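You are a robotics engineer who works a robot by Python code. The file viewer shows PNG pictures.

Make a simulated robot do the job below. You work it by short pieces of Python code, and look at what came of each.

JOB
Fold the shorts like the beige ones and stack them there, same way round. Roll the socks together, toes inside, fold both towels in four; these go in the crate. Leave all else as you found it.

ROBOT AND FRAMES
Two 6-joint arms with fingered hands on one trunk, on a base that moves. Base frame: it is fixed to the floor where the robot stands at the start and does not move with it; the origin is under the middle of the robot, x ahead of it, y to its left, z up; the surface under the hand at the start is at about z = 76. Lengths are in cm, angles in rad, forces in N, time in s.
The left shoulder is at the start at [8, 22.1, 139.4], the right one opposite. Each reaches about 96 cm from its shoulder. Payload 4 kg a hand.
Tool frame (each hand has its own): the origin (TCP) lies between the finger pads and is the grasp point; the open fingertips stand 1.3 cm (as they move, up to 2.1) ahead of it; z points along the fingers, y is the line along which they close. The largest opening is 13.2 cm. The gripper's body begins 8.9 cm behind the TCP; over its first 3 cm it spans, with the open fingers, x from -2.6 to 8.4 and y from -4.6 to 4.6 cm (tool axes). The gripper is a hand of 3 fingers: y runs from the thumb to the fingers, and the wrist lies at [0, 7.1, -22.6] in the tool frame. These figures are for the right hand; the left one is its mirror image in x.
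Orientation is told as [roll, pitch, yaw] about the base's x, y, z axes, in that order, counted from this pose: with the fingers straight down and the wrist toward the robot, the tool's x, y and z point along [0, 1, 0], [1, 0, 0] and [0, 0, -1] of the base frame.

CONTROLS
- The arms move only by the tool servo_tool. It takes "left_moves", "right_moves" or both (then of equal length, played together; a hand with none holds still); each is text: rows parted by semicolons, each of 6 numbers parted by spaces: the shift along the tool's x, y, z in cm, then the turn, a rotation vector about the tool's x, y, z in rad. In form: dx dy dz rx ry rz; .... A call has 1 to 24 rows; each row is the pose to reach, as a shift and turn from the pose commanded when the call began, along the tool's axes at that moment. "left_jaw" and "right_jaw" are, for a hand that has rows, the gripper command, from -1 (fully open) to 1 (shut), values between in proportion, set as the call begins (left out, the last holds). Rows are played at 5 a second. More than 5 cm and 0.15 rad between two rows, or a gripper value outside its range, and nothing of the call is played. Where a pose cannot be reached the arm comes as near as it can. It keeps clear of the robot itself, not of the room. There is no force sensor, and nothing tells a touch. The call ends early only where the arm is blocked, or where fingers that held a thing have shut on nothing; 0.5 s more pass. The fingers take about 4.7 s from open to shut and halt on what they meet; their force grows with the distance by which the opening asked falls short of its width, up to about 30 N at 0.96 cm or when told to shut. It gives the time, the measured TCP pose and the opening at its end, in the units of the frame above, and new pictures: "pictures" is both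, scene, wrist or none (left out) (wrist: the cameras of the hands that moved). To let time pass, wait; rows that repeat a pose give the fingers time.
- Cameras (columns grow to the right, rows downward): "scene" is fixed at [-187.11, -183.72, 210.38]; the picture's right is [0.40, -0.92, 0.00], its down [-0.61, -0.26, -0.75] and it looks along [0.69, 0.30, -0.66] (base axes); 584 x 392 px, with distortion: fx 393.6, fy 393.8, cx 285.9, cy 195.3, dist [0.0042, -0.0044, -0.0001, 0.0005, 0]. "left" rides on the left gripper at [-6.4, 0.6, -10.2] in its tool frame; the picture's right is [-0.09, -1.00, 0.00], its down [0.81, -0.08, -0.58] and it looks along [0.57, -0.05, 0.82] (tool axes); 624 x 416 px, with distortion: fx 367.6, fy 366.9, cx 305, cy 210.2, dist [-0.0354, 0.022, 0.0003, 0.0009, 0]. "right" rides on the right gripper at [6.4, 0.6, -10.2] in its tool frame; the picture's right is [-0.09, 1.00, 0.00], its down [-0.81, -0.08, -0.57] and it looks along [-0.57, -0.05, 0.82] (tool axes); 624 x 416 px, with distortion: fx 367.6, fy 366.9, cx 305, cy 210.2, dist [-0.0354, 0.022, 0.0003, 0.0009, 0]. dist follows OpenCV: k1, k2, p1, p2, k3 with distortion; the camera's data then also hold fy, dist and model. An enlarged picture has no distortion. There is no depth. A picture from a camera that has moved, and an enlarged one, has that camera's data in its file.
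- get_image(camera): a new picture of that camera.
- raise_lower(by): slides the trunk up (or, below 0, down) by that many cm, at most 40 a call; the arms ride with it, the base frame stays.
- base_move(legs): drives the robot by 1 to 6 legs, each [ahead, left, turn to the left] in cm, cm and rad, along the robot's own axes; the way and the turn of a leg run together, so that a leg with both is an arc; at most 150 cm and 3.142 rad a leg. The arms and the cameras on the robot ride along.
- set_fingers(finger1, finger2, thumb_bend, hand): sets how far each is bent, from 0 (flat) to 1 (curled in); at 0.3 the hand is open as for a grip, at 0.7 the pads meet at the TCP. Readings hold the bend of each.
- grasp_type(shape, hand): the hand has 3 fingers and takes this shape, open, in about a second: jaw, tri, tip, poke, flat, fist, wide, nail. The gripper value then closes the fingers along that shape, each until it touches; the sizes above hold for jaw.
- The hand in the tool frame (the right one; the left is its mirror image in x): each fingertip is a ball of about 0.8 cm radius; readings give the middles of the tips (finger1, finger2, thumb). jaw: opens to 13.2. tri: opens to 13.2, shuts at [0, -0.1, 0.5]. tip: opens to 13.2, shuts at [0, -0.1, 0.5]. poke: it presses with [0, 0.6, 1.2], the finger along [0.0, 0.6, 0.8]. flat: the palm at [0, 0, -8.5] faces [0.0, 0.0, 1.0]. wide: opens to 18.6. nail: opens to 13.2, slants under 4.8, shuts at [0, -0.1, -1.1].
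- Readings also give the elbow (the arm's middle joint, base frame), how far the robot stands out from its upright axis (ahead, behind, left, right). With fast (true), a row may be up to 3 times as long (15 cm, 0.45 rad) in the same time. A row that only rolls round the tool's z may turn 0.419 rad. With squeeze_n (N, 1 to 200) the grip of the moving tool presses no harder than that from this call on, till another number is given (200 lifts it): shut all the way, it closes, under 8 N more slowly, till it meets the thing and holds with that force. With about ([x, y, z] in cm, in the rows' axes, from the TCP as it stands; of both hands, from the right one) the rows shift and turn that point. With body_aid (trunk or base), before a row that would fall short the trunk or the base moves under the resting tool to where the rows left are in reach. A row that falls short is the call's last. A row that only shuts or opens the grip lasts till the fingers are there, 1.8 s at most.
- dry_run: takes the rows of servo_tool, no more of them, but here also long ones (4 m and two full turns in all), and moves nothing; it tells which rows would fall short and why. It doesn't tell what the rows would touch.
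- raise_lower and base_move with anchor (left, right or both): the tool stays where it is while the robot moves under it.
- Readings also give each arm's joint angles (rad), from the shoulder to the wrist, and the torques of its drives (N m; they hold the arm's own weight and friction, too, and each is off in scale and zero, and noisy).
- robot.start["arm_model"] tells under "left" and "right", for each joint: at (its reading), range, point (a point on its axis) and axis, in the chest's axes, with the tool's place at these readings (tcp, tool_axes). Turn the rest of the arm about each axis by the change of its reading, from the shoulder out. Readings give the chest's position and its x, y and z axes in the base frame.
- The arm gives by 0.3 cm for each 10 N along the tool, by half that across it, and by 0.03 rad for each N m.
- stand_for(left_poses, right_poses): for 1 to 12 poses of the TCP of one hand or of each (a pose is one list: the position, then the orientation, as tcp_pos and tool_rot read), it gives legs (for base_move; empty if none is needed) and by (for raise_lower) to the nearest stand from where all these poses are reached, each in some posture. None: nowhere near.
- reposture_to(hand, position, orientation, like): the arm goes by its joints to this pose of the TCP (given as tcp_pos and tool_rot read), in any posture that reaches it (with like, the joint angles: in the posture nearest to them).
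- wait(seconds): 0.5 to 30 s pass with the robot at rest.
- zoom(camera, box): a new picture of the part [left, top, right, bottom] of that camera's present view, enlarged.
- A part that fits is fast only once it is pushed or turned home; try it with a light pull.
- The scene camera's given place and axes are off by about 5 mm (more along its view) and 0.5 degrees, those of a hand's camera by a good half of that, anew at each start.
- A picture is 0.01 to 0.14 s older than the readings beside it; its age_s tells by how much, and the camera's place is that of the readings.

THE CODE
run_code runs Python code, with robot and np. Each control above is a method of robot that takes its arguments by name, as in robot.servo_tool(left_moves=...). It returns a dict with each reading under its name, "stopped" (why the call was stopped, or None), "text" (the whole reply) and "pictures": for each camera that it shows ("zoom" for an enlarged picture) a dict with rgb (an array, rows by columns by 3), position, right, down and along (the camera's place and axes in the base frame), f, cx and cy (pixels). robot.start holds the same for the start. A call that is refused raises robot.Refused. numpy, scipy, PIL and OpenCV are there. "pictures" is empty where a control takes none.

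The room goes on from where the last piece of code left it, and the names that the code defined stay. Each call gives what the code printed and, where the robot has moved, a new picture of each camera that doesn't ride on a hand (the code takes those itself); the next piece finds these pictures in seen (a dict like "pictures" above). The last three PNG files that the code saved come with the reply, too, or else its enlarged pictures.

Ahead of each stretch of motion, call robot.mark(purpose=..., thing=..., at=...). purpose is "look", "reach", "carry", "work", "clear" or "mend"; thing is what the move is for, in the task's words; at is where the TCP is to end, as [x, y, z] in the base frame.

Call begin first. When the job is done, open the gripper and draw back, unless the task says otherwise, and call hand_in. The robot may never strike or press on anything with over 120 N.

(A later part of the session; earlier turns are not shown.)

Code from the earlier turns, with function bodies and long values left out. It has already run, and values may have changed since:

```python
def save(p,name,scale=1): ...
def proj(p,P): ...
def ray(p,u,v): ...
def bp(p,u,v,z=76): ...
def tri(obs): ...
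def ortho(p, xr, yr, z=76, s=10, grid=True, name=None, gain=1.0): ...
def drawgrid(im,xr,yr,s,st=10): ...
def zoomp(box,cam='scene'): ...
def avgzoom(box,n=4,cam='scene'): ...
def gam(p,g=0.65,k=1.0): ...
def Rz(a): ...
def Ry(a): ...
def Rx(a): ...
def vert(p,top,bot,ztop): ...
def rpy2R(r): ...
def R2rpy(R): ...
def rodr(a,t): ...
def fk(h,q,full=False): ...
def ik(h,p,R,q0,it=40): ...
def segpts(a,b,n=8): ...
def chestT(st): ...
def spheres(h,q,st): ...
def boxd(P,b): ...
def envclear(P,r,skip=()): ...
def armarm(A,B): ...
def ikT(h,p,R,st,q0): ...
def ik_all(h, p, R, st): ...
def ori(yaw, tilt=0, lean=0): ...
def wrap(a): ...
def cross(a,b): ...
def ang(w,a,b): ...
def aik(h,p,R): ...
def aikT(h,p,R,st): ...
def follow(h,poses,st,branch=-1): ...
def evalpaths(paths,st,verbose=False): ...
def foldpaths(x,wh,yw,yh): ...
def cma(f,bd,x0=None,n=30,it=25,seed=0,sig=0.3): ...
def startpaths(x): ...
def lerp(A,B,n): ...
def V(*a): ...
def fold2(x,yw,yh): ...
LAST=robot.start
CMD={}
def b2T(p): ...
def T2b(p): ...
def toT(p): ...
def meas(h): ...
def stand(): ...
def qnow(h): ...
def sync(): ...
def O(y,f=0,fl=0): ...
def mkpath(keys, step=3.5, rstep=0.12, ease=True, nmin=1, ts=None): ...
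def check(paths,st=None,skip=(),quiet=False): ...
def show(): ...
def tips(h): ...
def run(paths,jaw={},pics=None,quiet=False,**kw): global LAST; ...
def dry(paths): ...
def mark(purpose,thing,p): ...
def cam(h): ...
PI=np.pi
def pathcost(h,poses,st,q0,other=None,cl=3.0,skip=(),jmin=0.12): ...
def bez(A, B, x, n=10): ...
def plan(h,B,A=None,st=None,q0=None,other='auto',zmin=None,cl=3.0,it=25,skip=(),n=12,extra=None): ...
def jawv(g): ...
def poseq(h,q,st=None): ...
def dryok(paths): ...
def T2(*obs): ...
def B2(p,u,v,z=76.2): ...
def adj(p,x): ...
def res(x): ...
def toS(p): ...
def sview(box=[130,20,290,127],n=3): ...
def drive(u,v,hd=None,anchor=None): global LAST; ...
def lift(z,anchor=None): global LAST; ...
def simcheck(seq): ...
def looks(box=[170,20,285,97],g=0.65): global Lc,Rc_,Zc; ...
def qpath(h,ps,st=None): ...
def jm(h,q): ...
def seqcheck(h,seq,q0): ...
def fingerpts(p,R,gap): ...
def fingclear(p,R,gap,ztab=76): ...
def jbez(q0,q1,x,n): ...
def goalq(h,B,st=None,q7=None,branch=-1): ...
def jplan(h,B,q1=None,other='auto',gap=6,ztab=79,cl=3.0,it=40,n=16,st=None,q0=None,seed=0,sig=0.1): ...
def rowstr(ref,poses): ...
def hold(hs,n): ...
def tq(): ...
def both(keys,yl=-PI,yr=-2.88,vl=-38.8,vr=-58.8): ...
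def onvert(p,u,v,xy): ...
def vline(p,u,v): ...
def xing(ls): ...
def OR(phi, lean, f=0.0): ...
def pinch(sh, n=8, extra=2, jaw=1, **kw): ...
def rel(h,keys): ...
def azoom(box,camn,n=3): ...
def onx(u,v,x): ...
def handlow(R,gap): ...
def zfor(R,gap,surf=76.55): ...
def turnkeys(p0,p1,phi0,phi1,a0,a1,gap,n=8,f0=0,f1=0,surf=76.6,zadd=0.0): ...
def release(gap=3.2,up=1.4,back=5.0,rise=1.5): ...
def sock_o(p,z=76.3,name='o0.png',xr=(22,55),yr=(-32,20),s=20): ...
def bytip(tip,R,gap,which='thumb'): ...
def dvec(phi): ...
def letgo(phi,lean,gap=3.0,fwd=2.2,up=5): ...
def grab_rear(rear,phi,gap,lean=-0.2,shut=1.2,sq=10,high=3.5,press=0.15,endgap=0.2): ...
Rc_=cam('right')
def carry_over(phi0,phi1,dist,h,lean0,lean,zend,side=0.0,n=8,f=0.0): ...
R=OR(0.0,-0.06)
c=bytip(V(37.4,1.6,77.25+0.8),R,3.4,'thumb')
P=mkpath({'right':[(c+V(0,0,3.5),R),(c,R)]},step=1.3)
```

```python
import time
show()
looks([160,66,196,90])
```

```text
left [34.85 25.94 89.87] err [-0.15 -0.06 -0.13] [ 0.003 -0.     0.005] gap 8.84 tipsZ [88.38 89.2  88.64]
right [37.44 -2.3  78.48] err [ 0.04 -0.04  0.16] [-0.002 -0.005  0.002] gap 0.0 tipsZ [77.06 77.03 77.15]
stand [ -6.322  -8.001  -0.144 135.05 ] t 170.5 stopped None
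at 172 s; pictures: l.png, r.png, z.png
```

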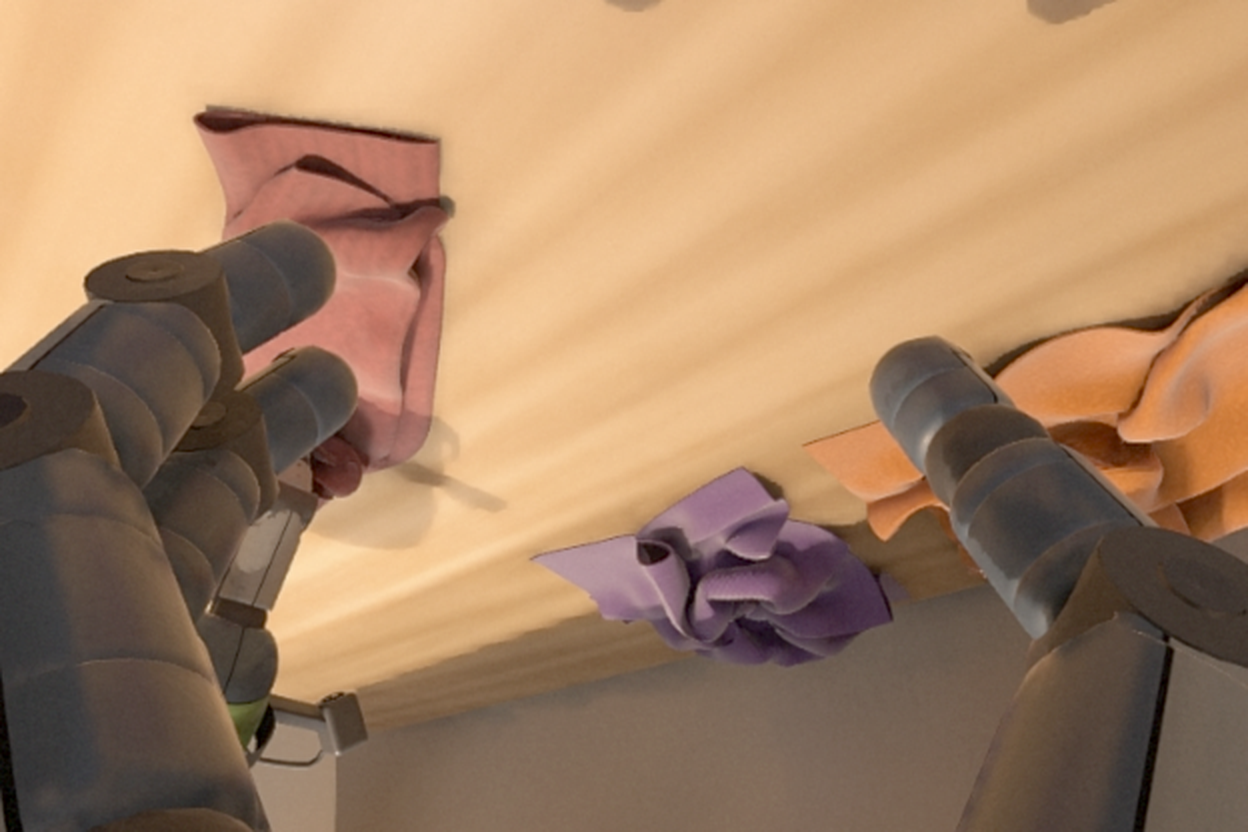

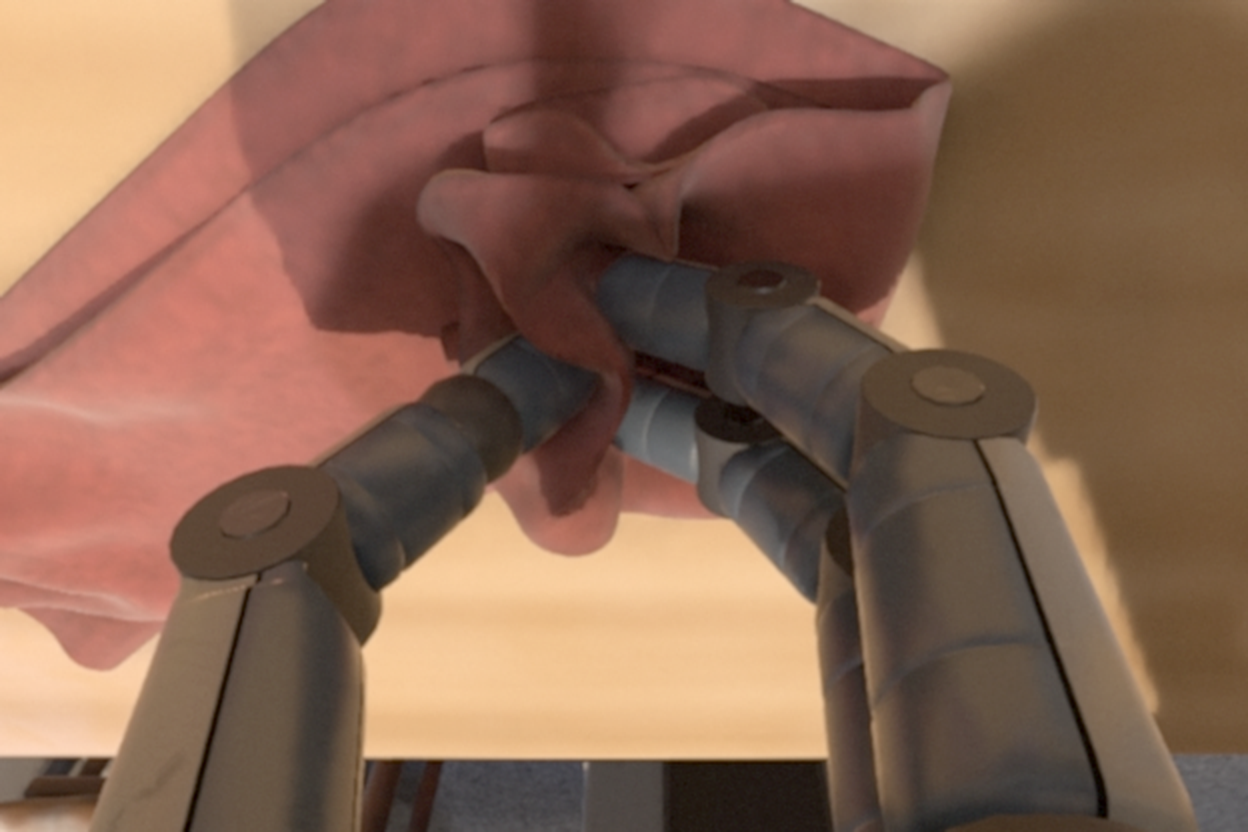

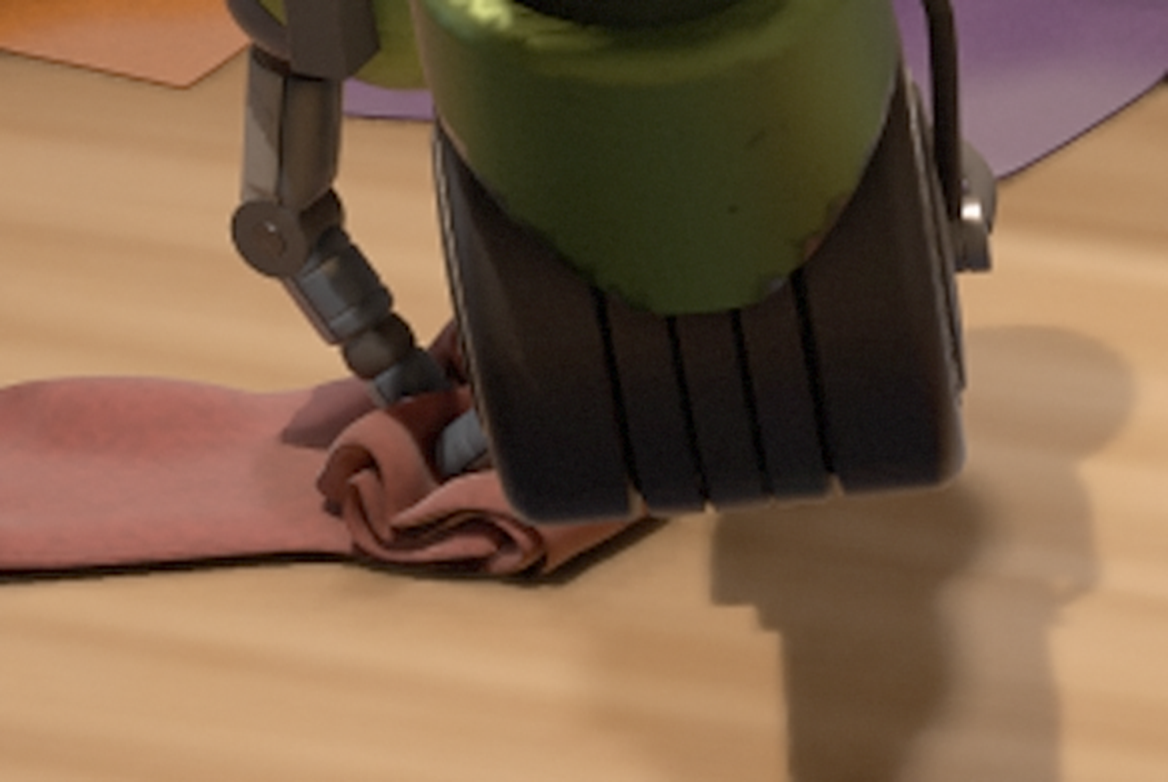

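```python
a=azoom([100,0,500,300],'right'); save(gam(a,0.55),'a.png',2)
b=azoom([120,160,260,280],'left'); save(gam(b,0.6),'b.png',2)
c=sview([155,66,191,90],5); save(gam(c,0.6),'c.png',2)
```

```text
at 172 s; pictures: a.png, b.png, c.png
```

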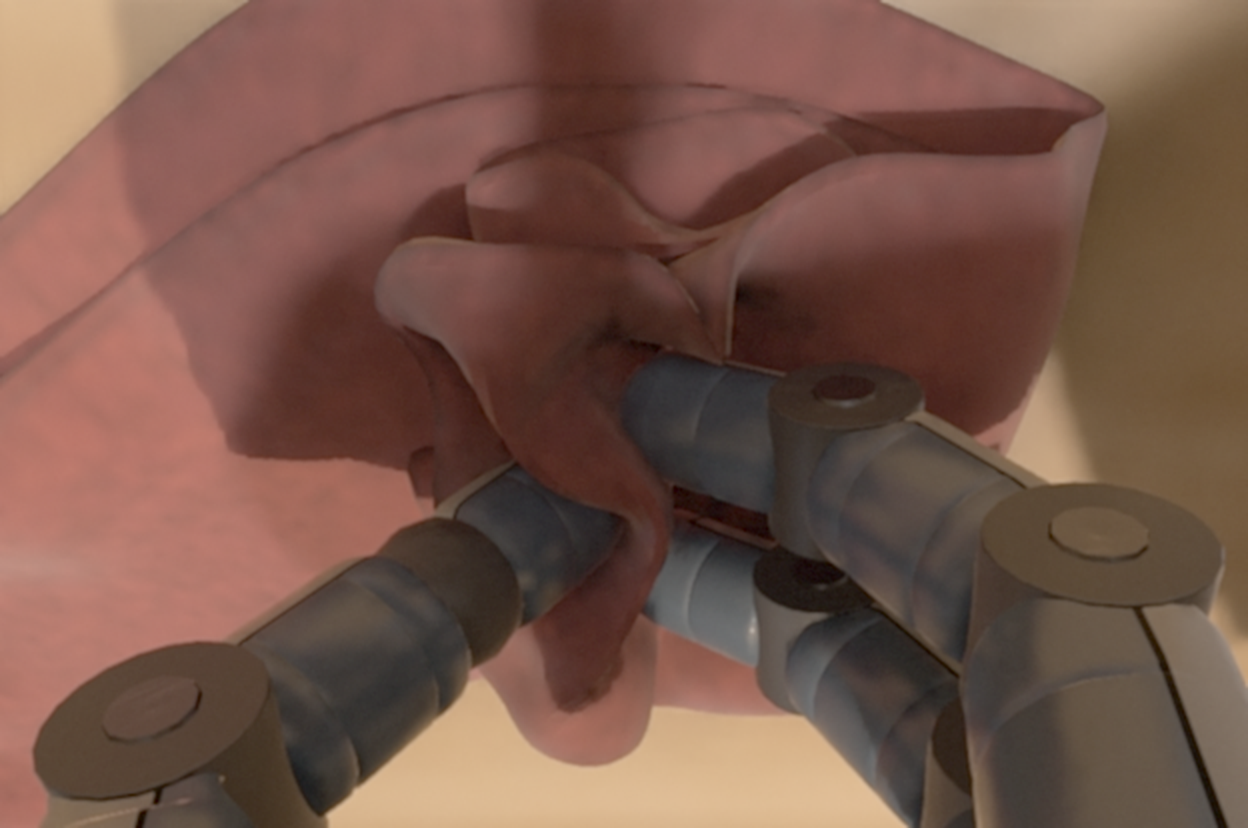

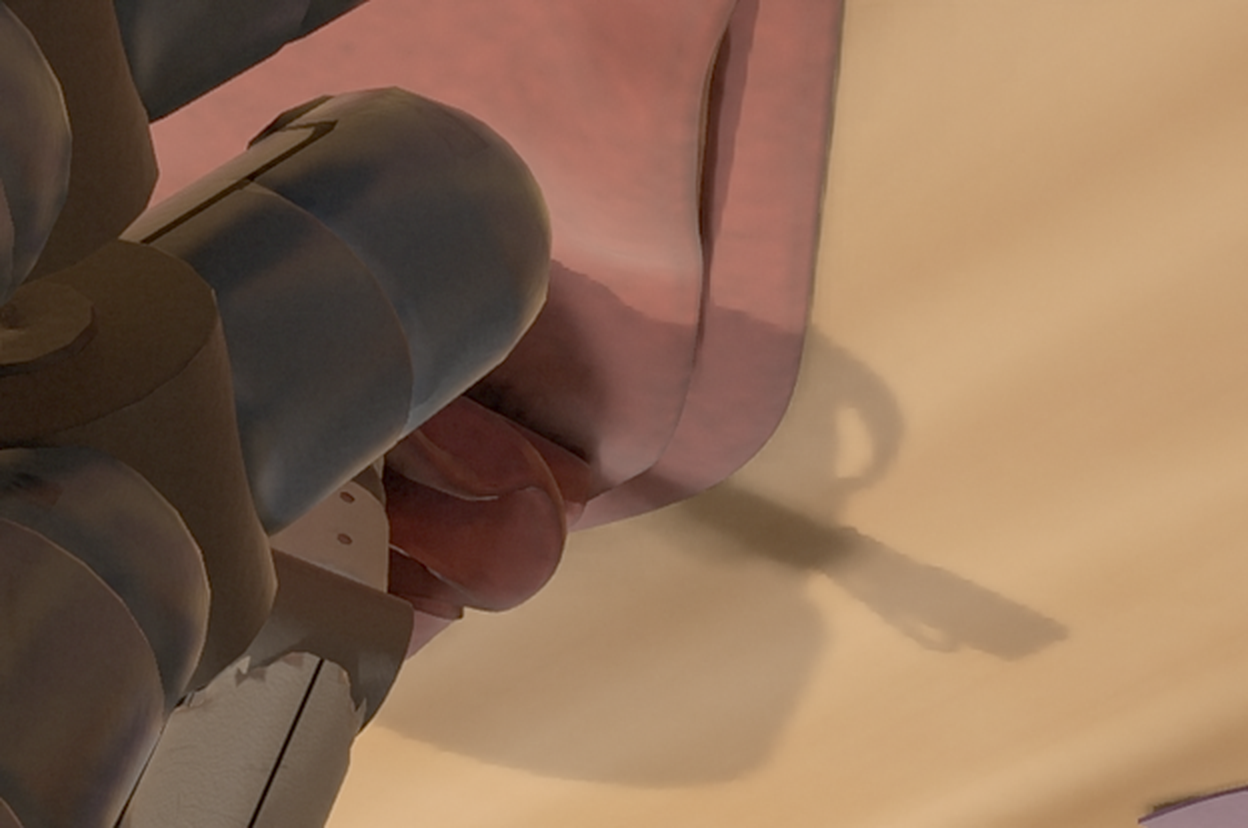

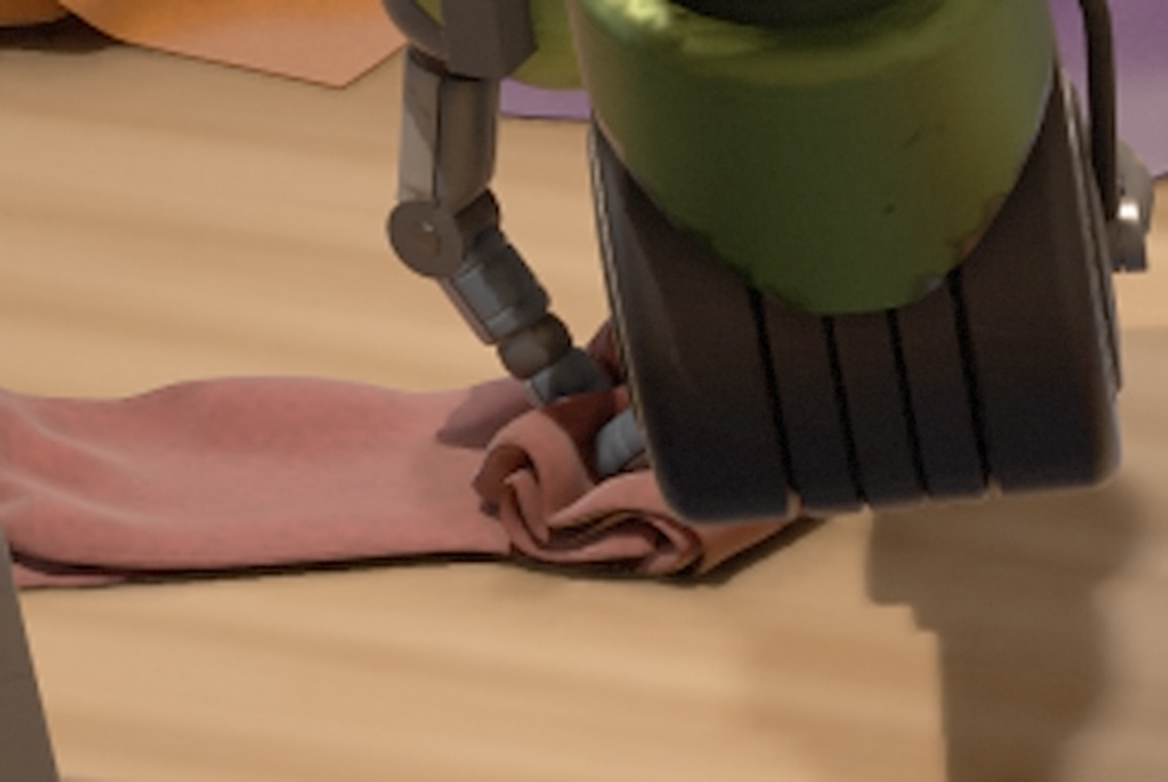

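```python
K=[(V(37.4,-2.6,81),OR(0,-0.1)),(V(37.4,-4.8,83.2),OR(0,-0.15))]
P=mkpath({'right':K},step=1.2); check(P)
if dryok(P):
    mark('work','socks',K[-1][0]); run(P)
looks([155,62,197,90])
```

```text
n 5 {'right': "jm 0.52@4 env (9.8, ('shelf', 14))@4 dq 0.04 qend [-0.53, 0.11, 1.74, 0.77, -1.49, 2.04]"} armarm 23.1@0
left [34.87 25.96 89.86] err [-0.13 -0.04 -0.14] [ 0.003 -0.     0.005] gap 8.84 tipsZ [88.37 89.19 88.63]
right [37.34 -4.85 83.09] err [-0.06 -0.05 -0.11] [-0.     0.004  0.002] gap 0.0 tipsZ [81.76 81.7  81.96]
stand [ -6.239  -7.983  -0.144 135.05 ] t 173.2 stopped None
at 174 s; pictures: scene, l.png, r.png, z.png
```

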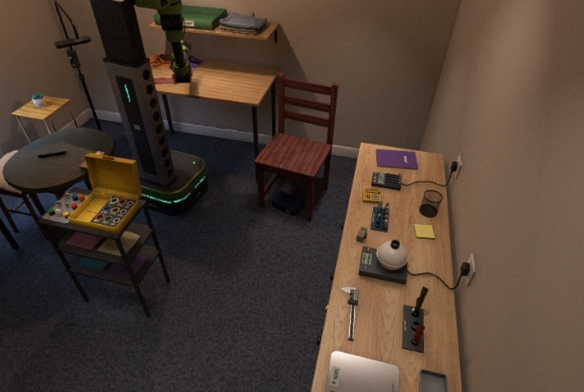

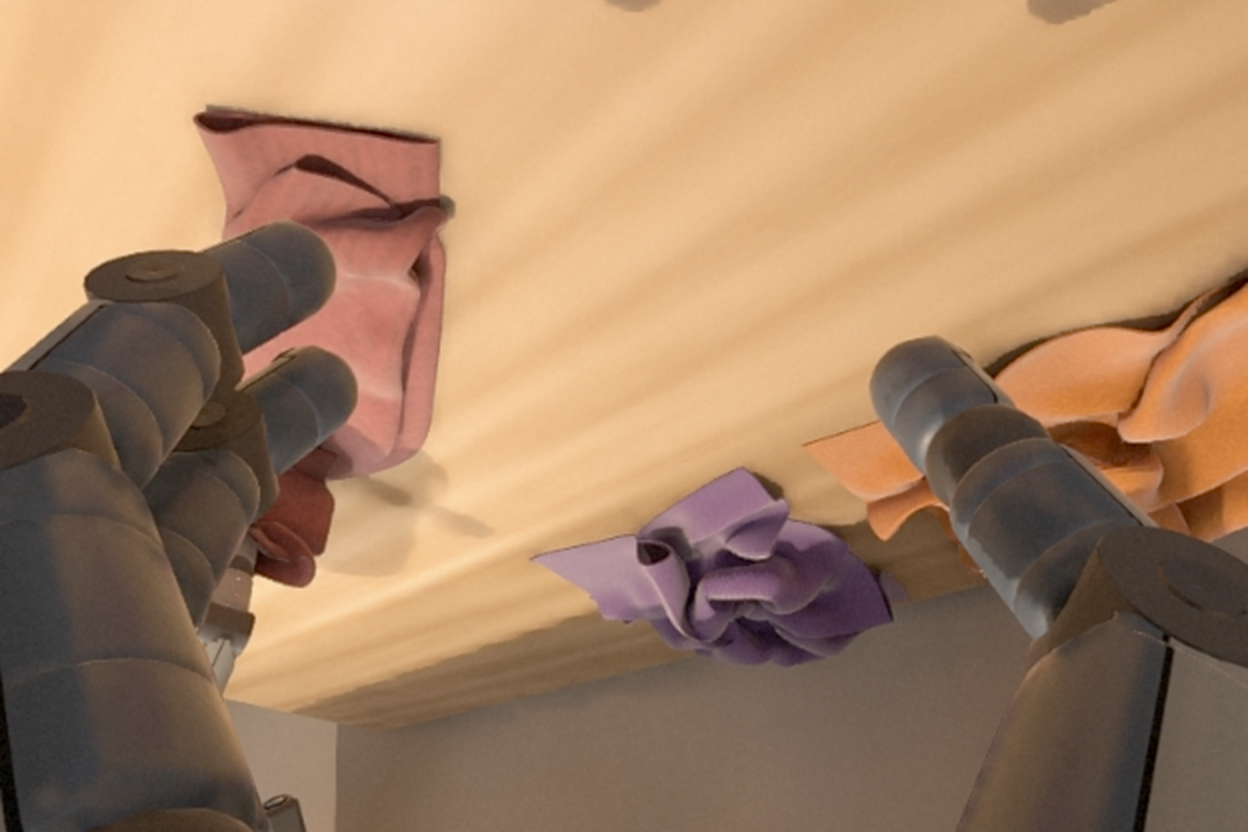

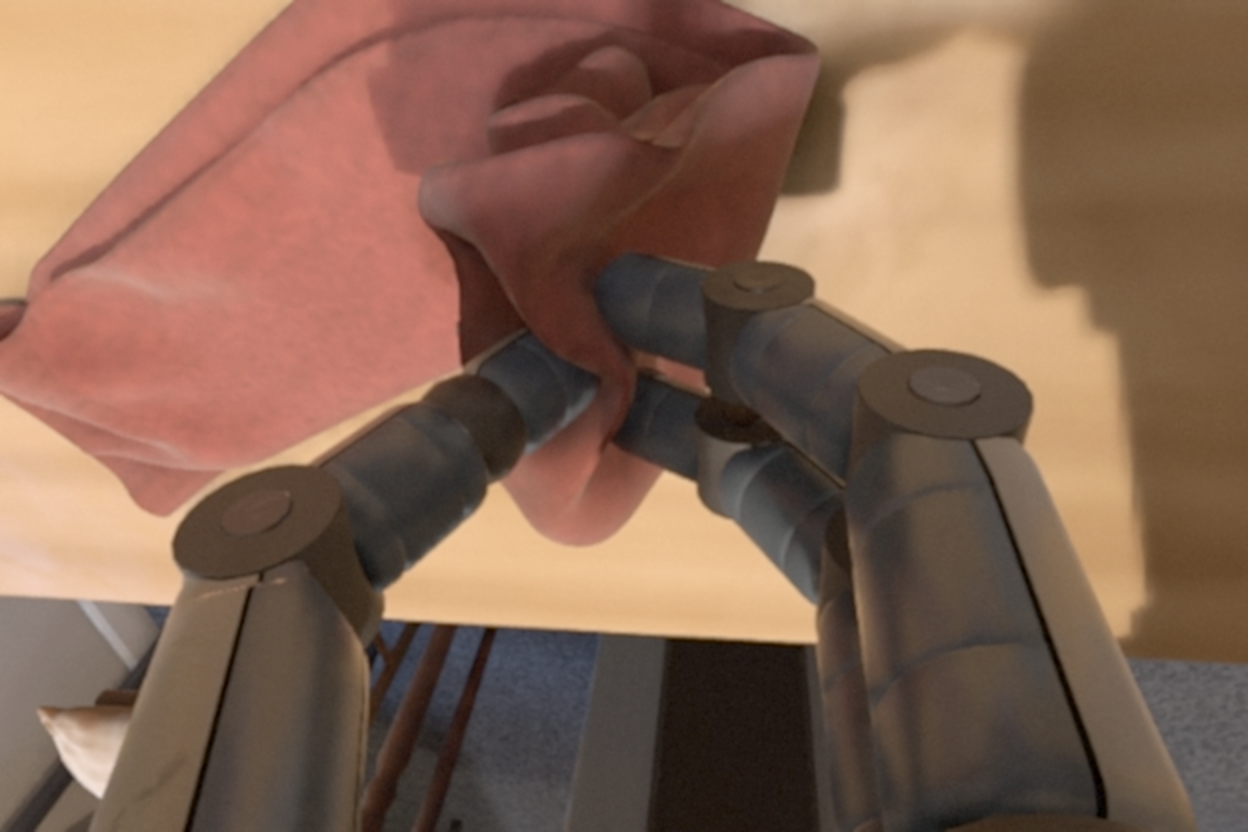

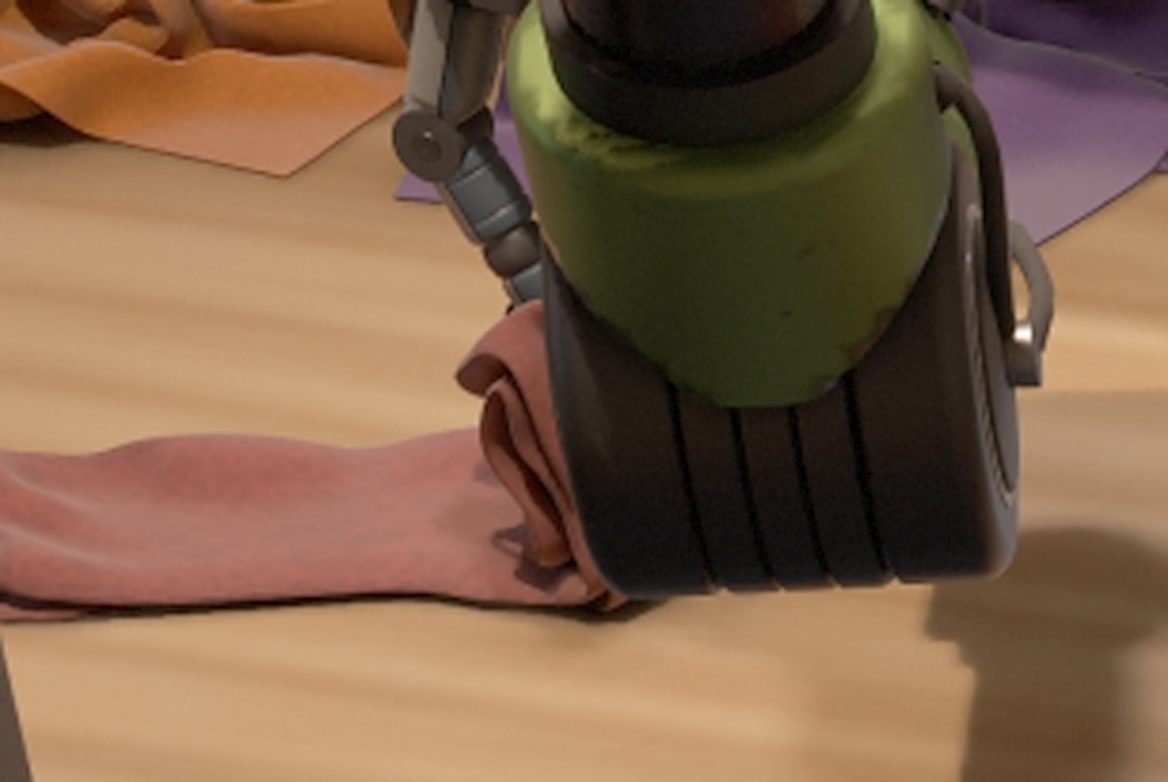

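```python
b=azoom([100,200,220,320],'left'); save(gam(b,0.5),'b.png',2)
c=sview([166,68,184,86],6); save(gam(c,0.6),'c.png',2)
sock_o(Rc_,76.4,'o0.png')
```

```text
at 174 s; pictures: b.png, c.png, o0.png
```

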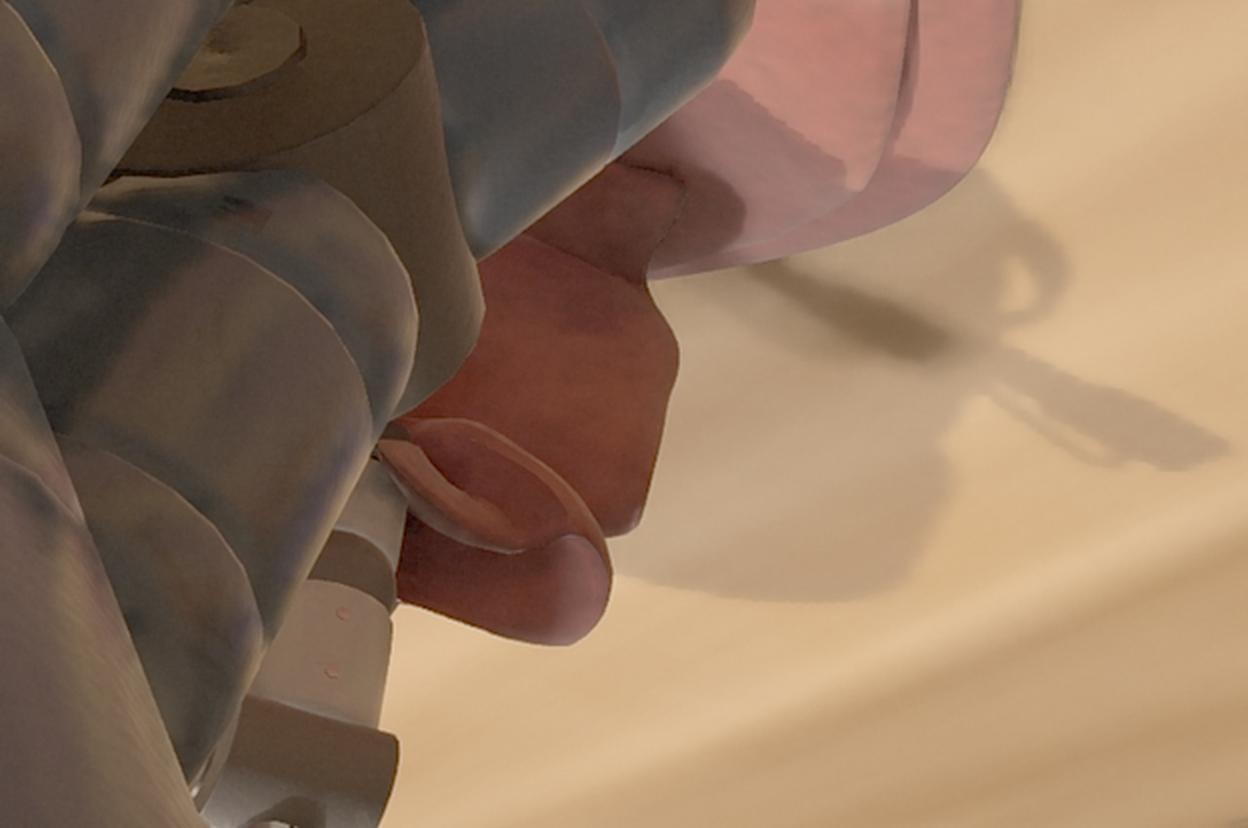

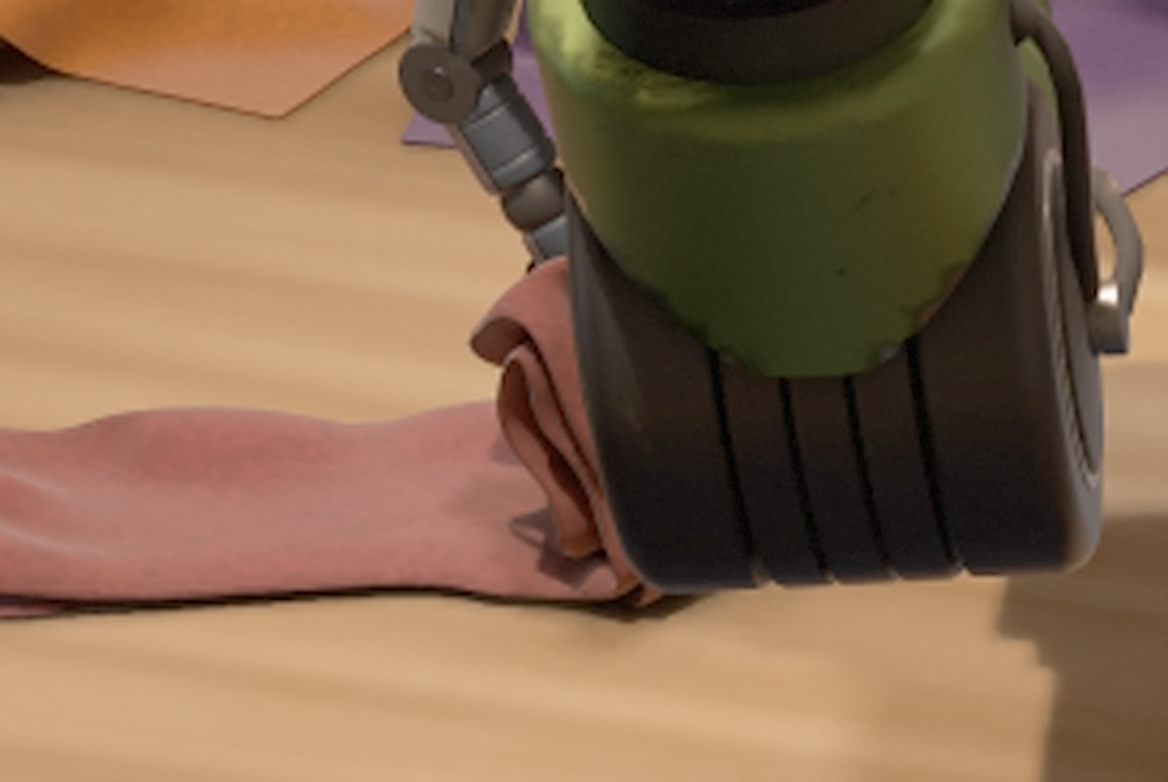

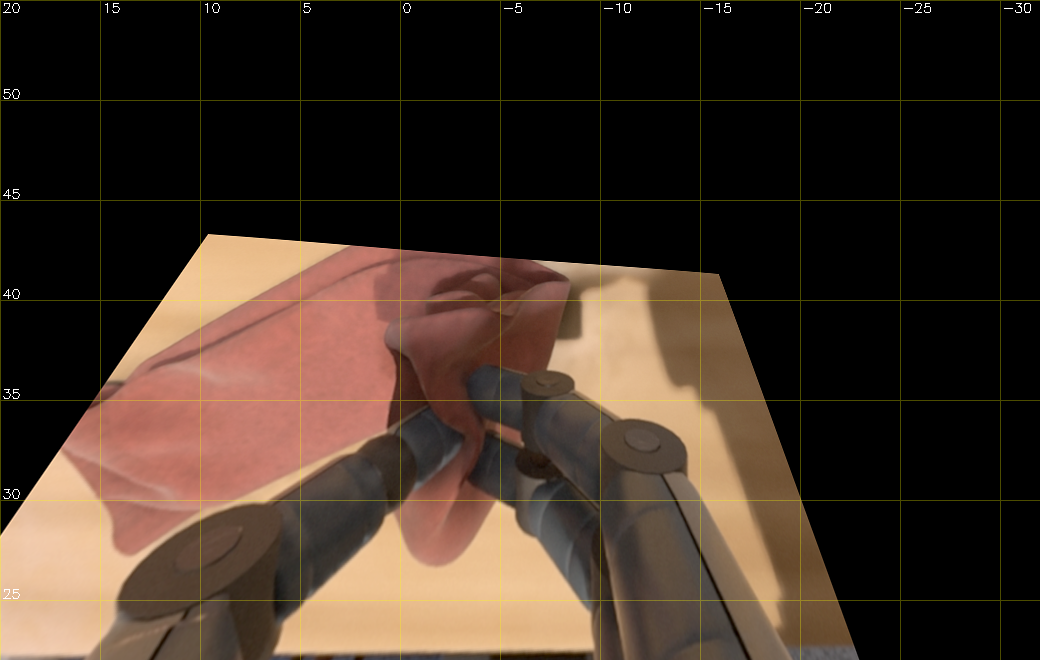

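```python
K=[(V(37.3,-4.0,81.6),OR(0.05,0.2)),(V(37.1,-2.8,79.6),OR(0.1,0.45)),(V(36.8,-1.0,78.5),OR(0.15,0.6))]
P=mkpath({'right':K},step=1.2,rstep=0.1); check(P)
if dryok(P):
    mark('work','socks',K[-1][0]); run(P)
looks([155,62,197,90])
```

```text
n 8 {'right': "jm 0.40@5 env (8.1, ('table', 18))@7 dq 0.11 qend [-0.93, 0.39, 1.26, 0.08, -1.6, 2.21]"} armarm 14.2@7
left [34.86 25.98 89.85] err [-0.14 -0.02 -0.15] [ 0.001 -0.001  0.005] gap 8.84 tipsZ [88.36 89.19 88.62]
right [36.75 -1.05 78.42] err [-0.05 -0.05 -0.08] [-0.002 -0.002 -0.002] gap 0.0 tipsZ [77.75 77.54 76.88]
stand [ -6.258  -7.91   -0.144 135.05 ] t 175.7 stopped None
at 176 s; pictures: scene, l.png, r.png, z.png
```

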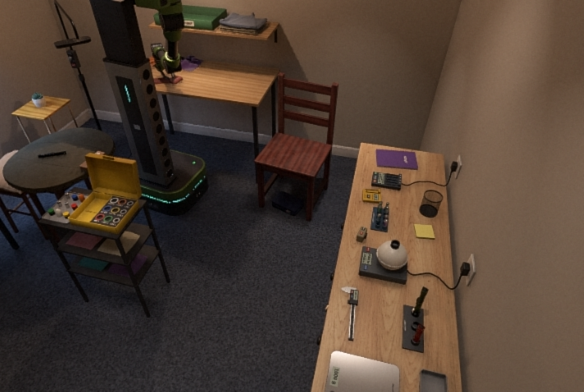

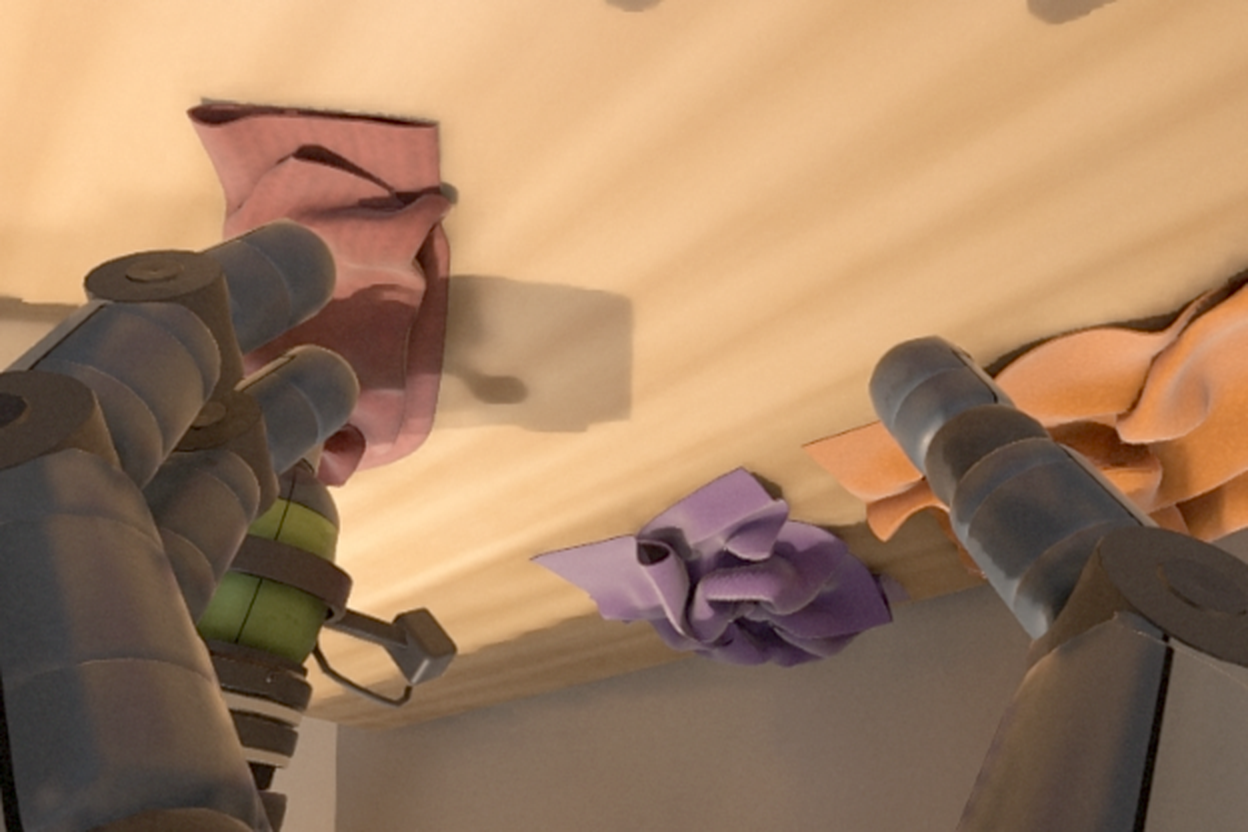

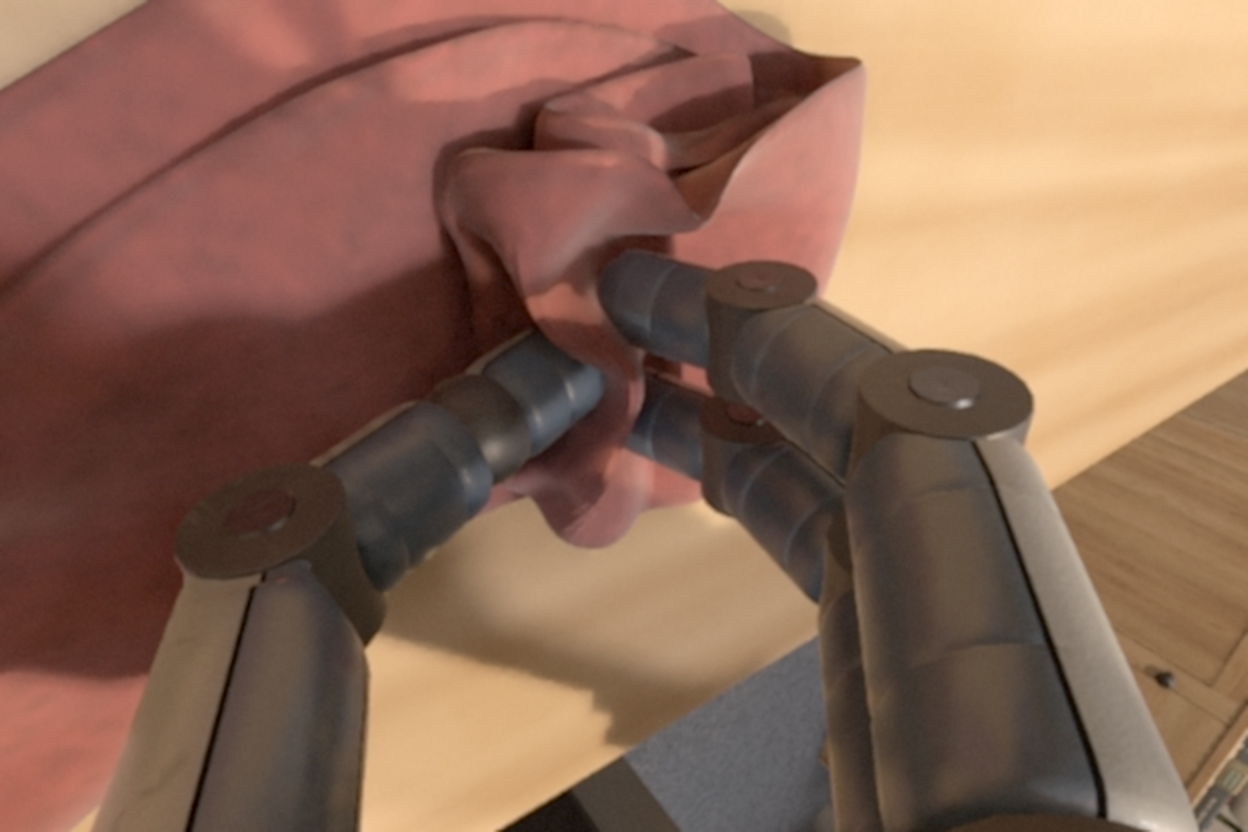

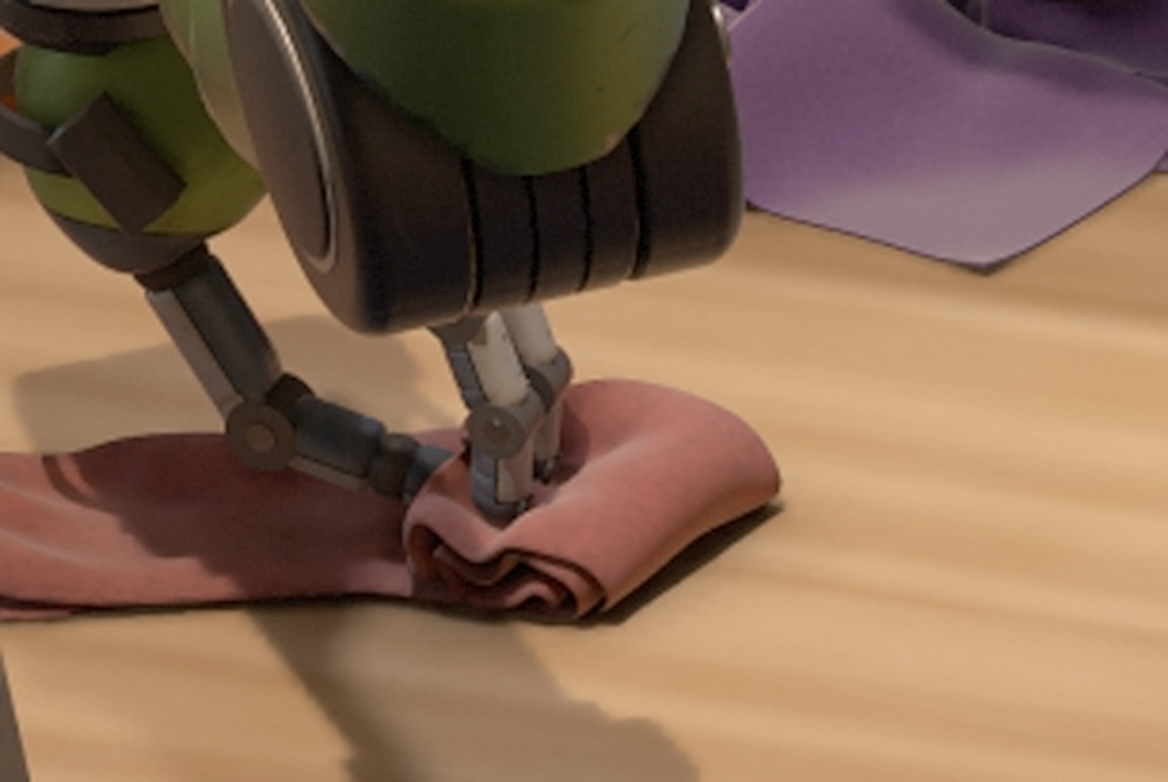

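```python
mark('clear','socks',V(37,-4,85))
letgo(0.15,0.6,gap=2.6,fwd=1.3,up=5)
looks([155,62,197,90])
sock_o(Rc_,77,'o0.png')
```

```text
left [34.87 25.96 89.85] err [-0.13 -0.04 -0.15] [ 0.001 -0.001  0.005] gap 8.84 tipsZ [88.36 89.19 88.62]
right [36.99 -2.79 84.87] err [-0.06 -0.11 -0.13] [ 0.002  0.    -0.001] gap 2.47 tipsZ [83.63 83.75 83.48]
stand [ -6.248  -7.982  -0.144 135.05 ] t 179.7 stopped None
at 180 s; pictures: scene, r.png, z.png, o0.png
```

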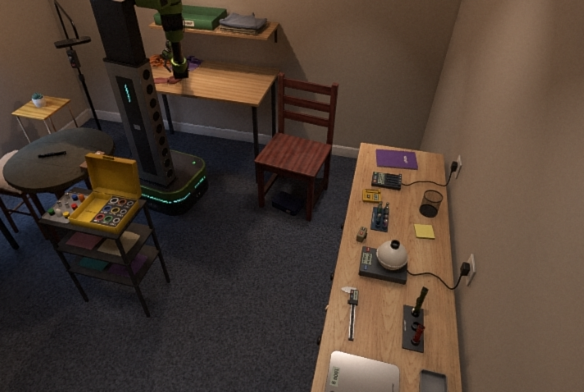

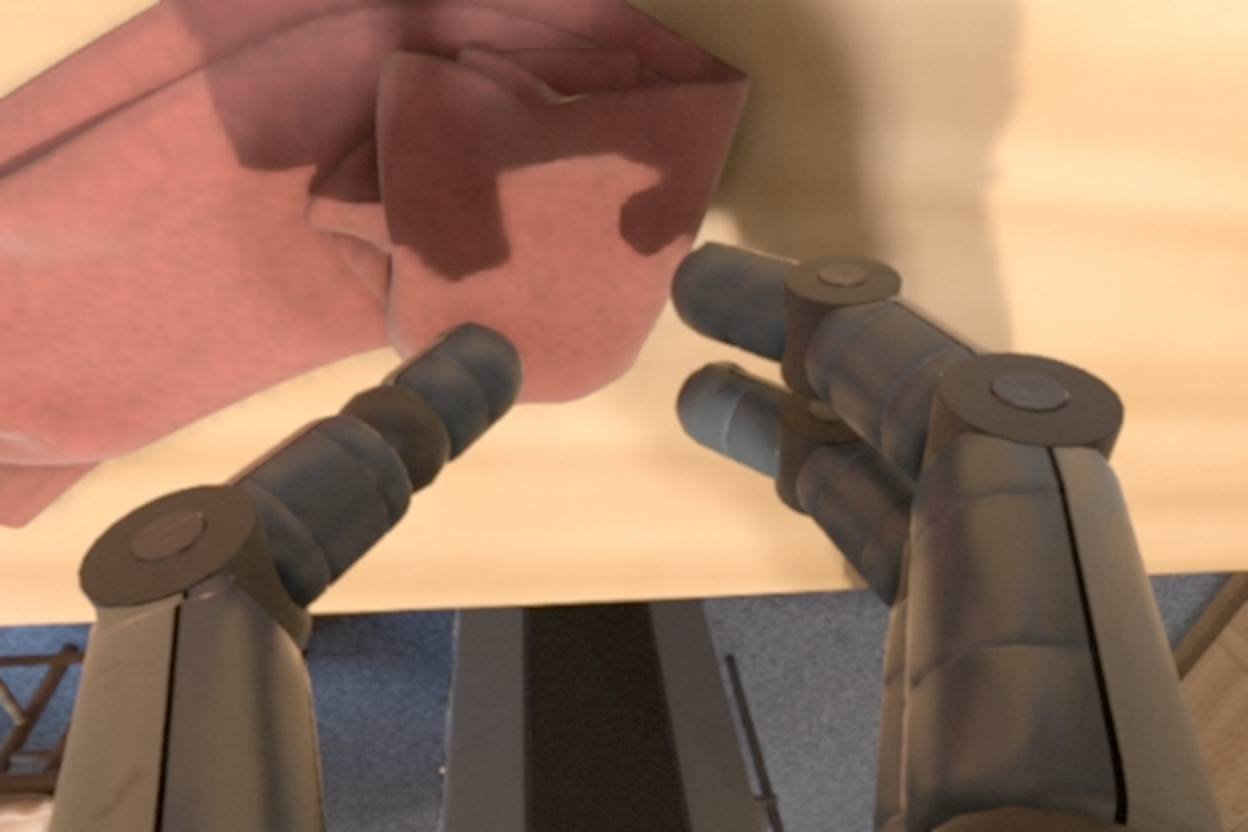

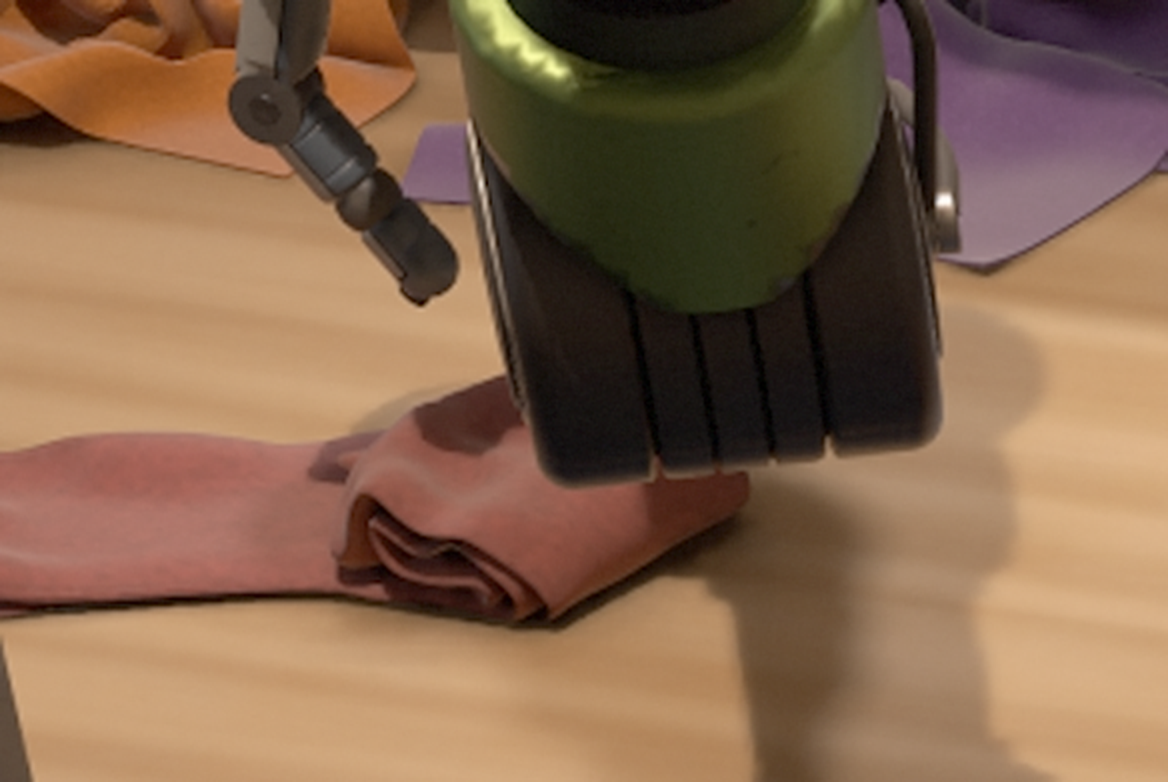

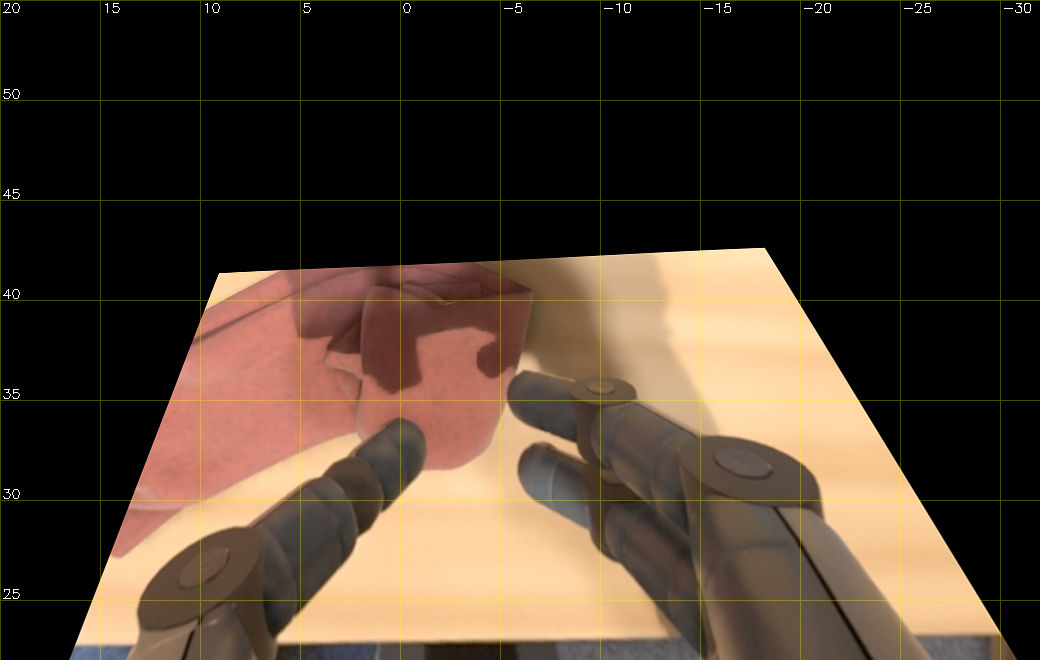

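```python
st=stand()
for (u,v,phi,lean,f) in [(35,9,0.45,0.9,0),(35,9,0.45,0.9,0.25),(32,15,0.45,0.9,0.25),(37,-3,0.3,0.9,0),(35,4,0.3,0.9,0),(35,4,0.3,0.9,0.2),(38,-15,0.1,-0.2,0)]:
    s=aikT('right',V(u,v,78.8),OR(phi,lean,f),st)
    if s:
        q=min(s,key=lambda x:np.abs(wrap(x-qnow('right'))).sum())
        print((u,v,phi,lean,f),np.round(q,2),round(jm('right',q),2),round(armarm(spheres('left',qnow('left'),st),spheres('right',q,st)),1))
    else: print((u,v,phi,lean,f),'no')
print(B2(Rc_,745,78,77),B2(Rc_,640,350,77),B2(Rc_,385,60,77.8),B2(Rc_,390,330,77.8),B2(Rc_,310,205,76.6))
```

```text
(35, 9, 0.45, 0.9, 0) [-1.18  0.73  0.62 -0.17 -1.46  2.19] 0.54 -1.1
(35, 9, 0.45, 0.9, 0.25) [-1.23  0.51  0.99 -0.26 -1.46  2.05] 0.55 3.6
(32, 15, 0.45, 0.9, 0.25) [-1.32  0.69  0.67 -0.27 -1.35  2.18] 0.54 0.4
(37, -3, 0.3, 0.9, 0) [-1.01  0.43  1.12 -0.17 -1.67  2.13] 0.34 9.6
(35, 4, 0.3, 0.9, 0) [-1.12  0.59  0.86 -0.15 -1.58  2.25] 0.43 2.6
(35, 4, 0.3, 0.9, 0.2) [-1.16  0.46  1.08 -0.24 -1.55  2.15] 0.46 4.9
(38, -15, 0.1, -0.2, 0) [-0.26  0.07  1.66  0.9  -1.66  1.7 ] 0.35 26.1
[40.5 -6.5 77. ] [33.3 -4.7 77. ] [40.6  1.4 77.8] [34.3  2.  77.8] [37.1  3.8 76.6]
at 180 s; pictures: none, as the robot has not moved
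```

```python
mark('reach','socks',V(37,-3,77.9))
grab_rear((36.8,-6.8),-0.12,4.0)
looks([155,62,197,90])
```

```text
n 7 {'right': "jm 0.39@0 env (9.0, ('shelf', 14))@0 dq 0.10 qend [-0.54, 0.05, 1.65, 0.8, -1.27, 2.01]"} armarm 21.8@0
left [34.84 25.92 89.86] err [-0.16 -0.08 -0.14] [ 0.003 -0.     0.005] gap 8.84 tipsZ [88.37 89.19 88.63]
right [37.37 -3.05 77.78] err [ 0.09 -0.19  0.17] [ 0.005 -0.005  0.001] gap 0.68 tipsZ [76.34 76.38 76.99]
stand [ -6.337  -8.029  -0.144 135.05 ] t 183.7 stopped None
at 186 s; pictures: scene, l.png, r.png, z.png
```

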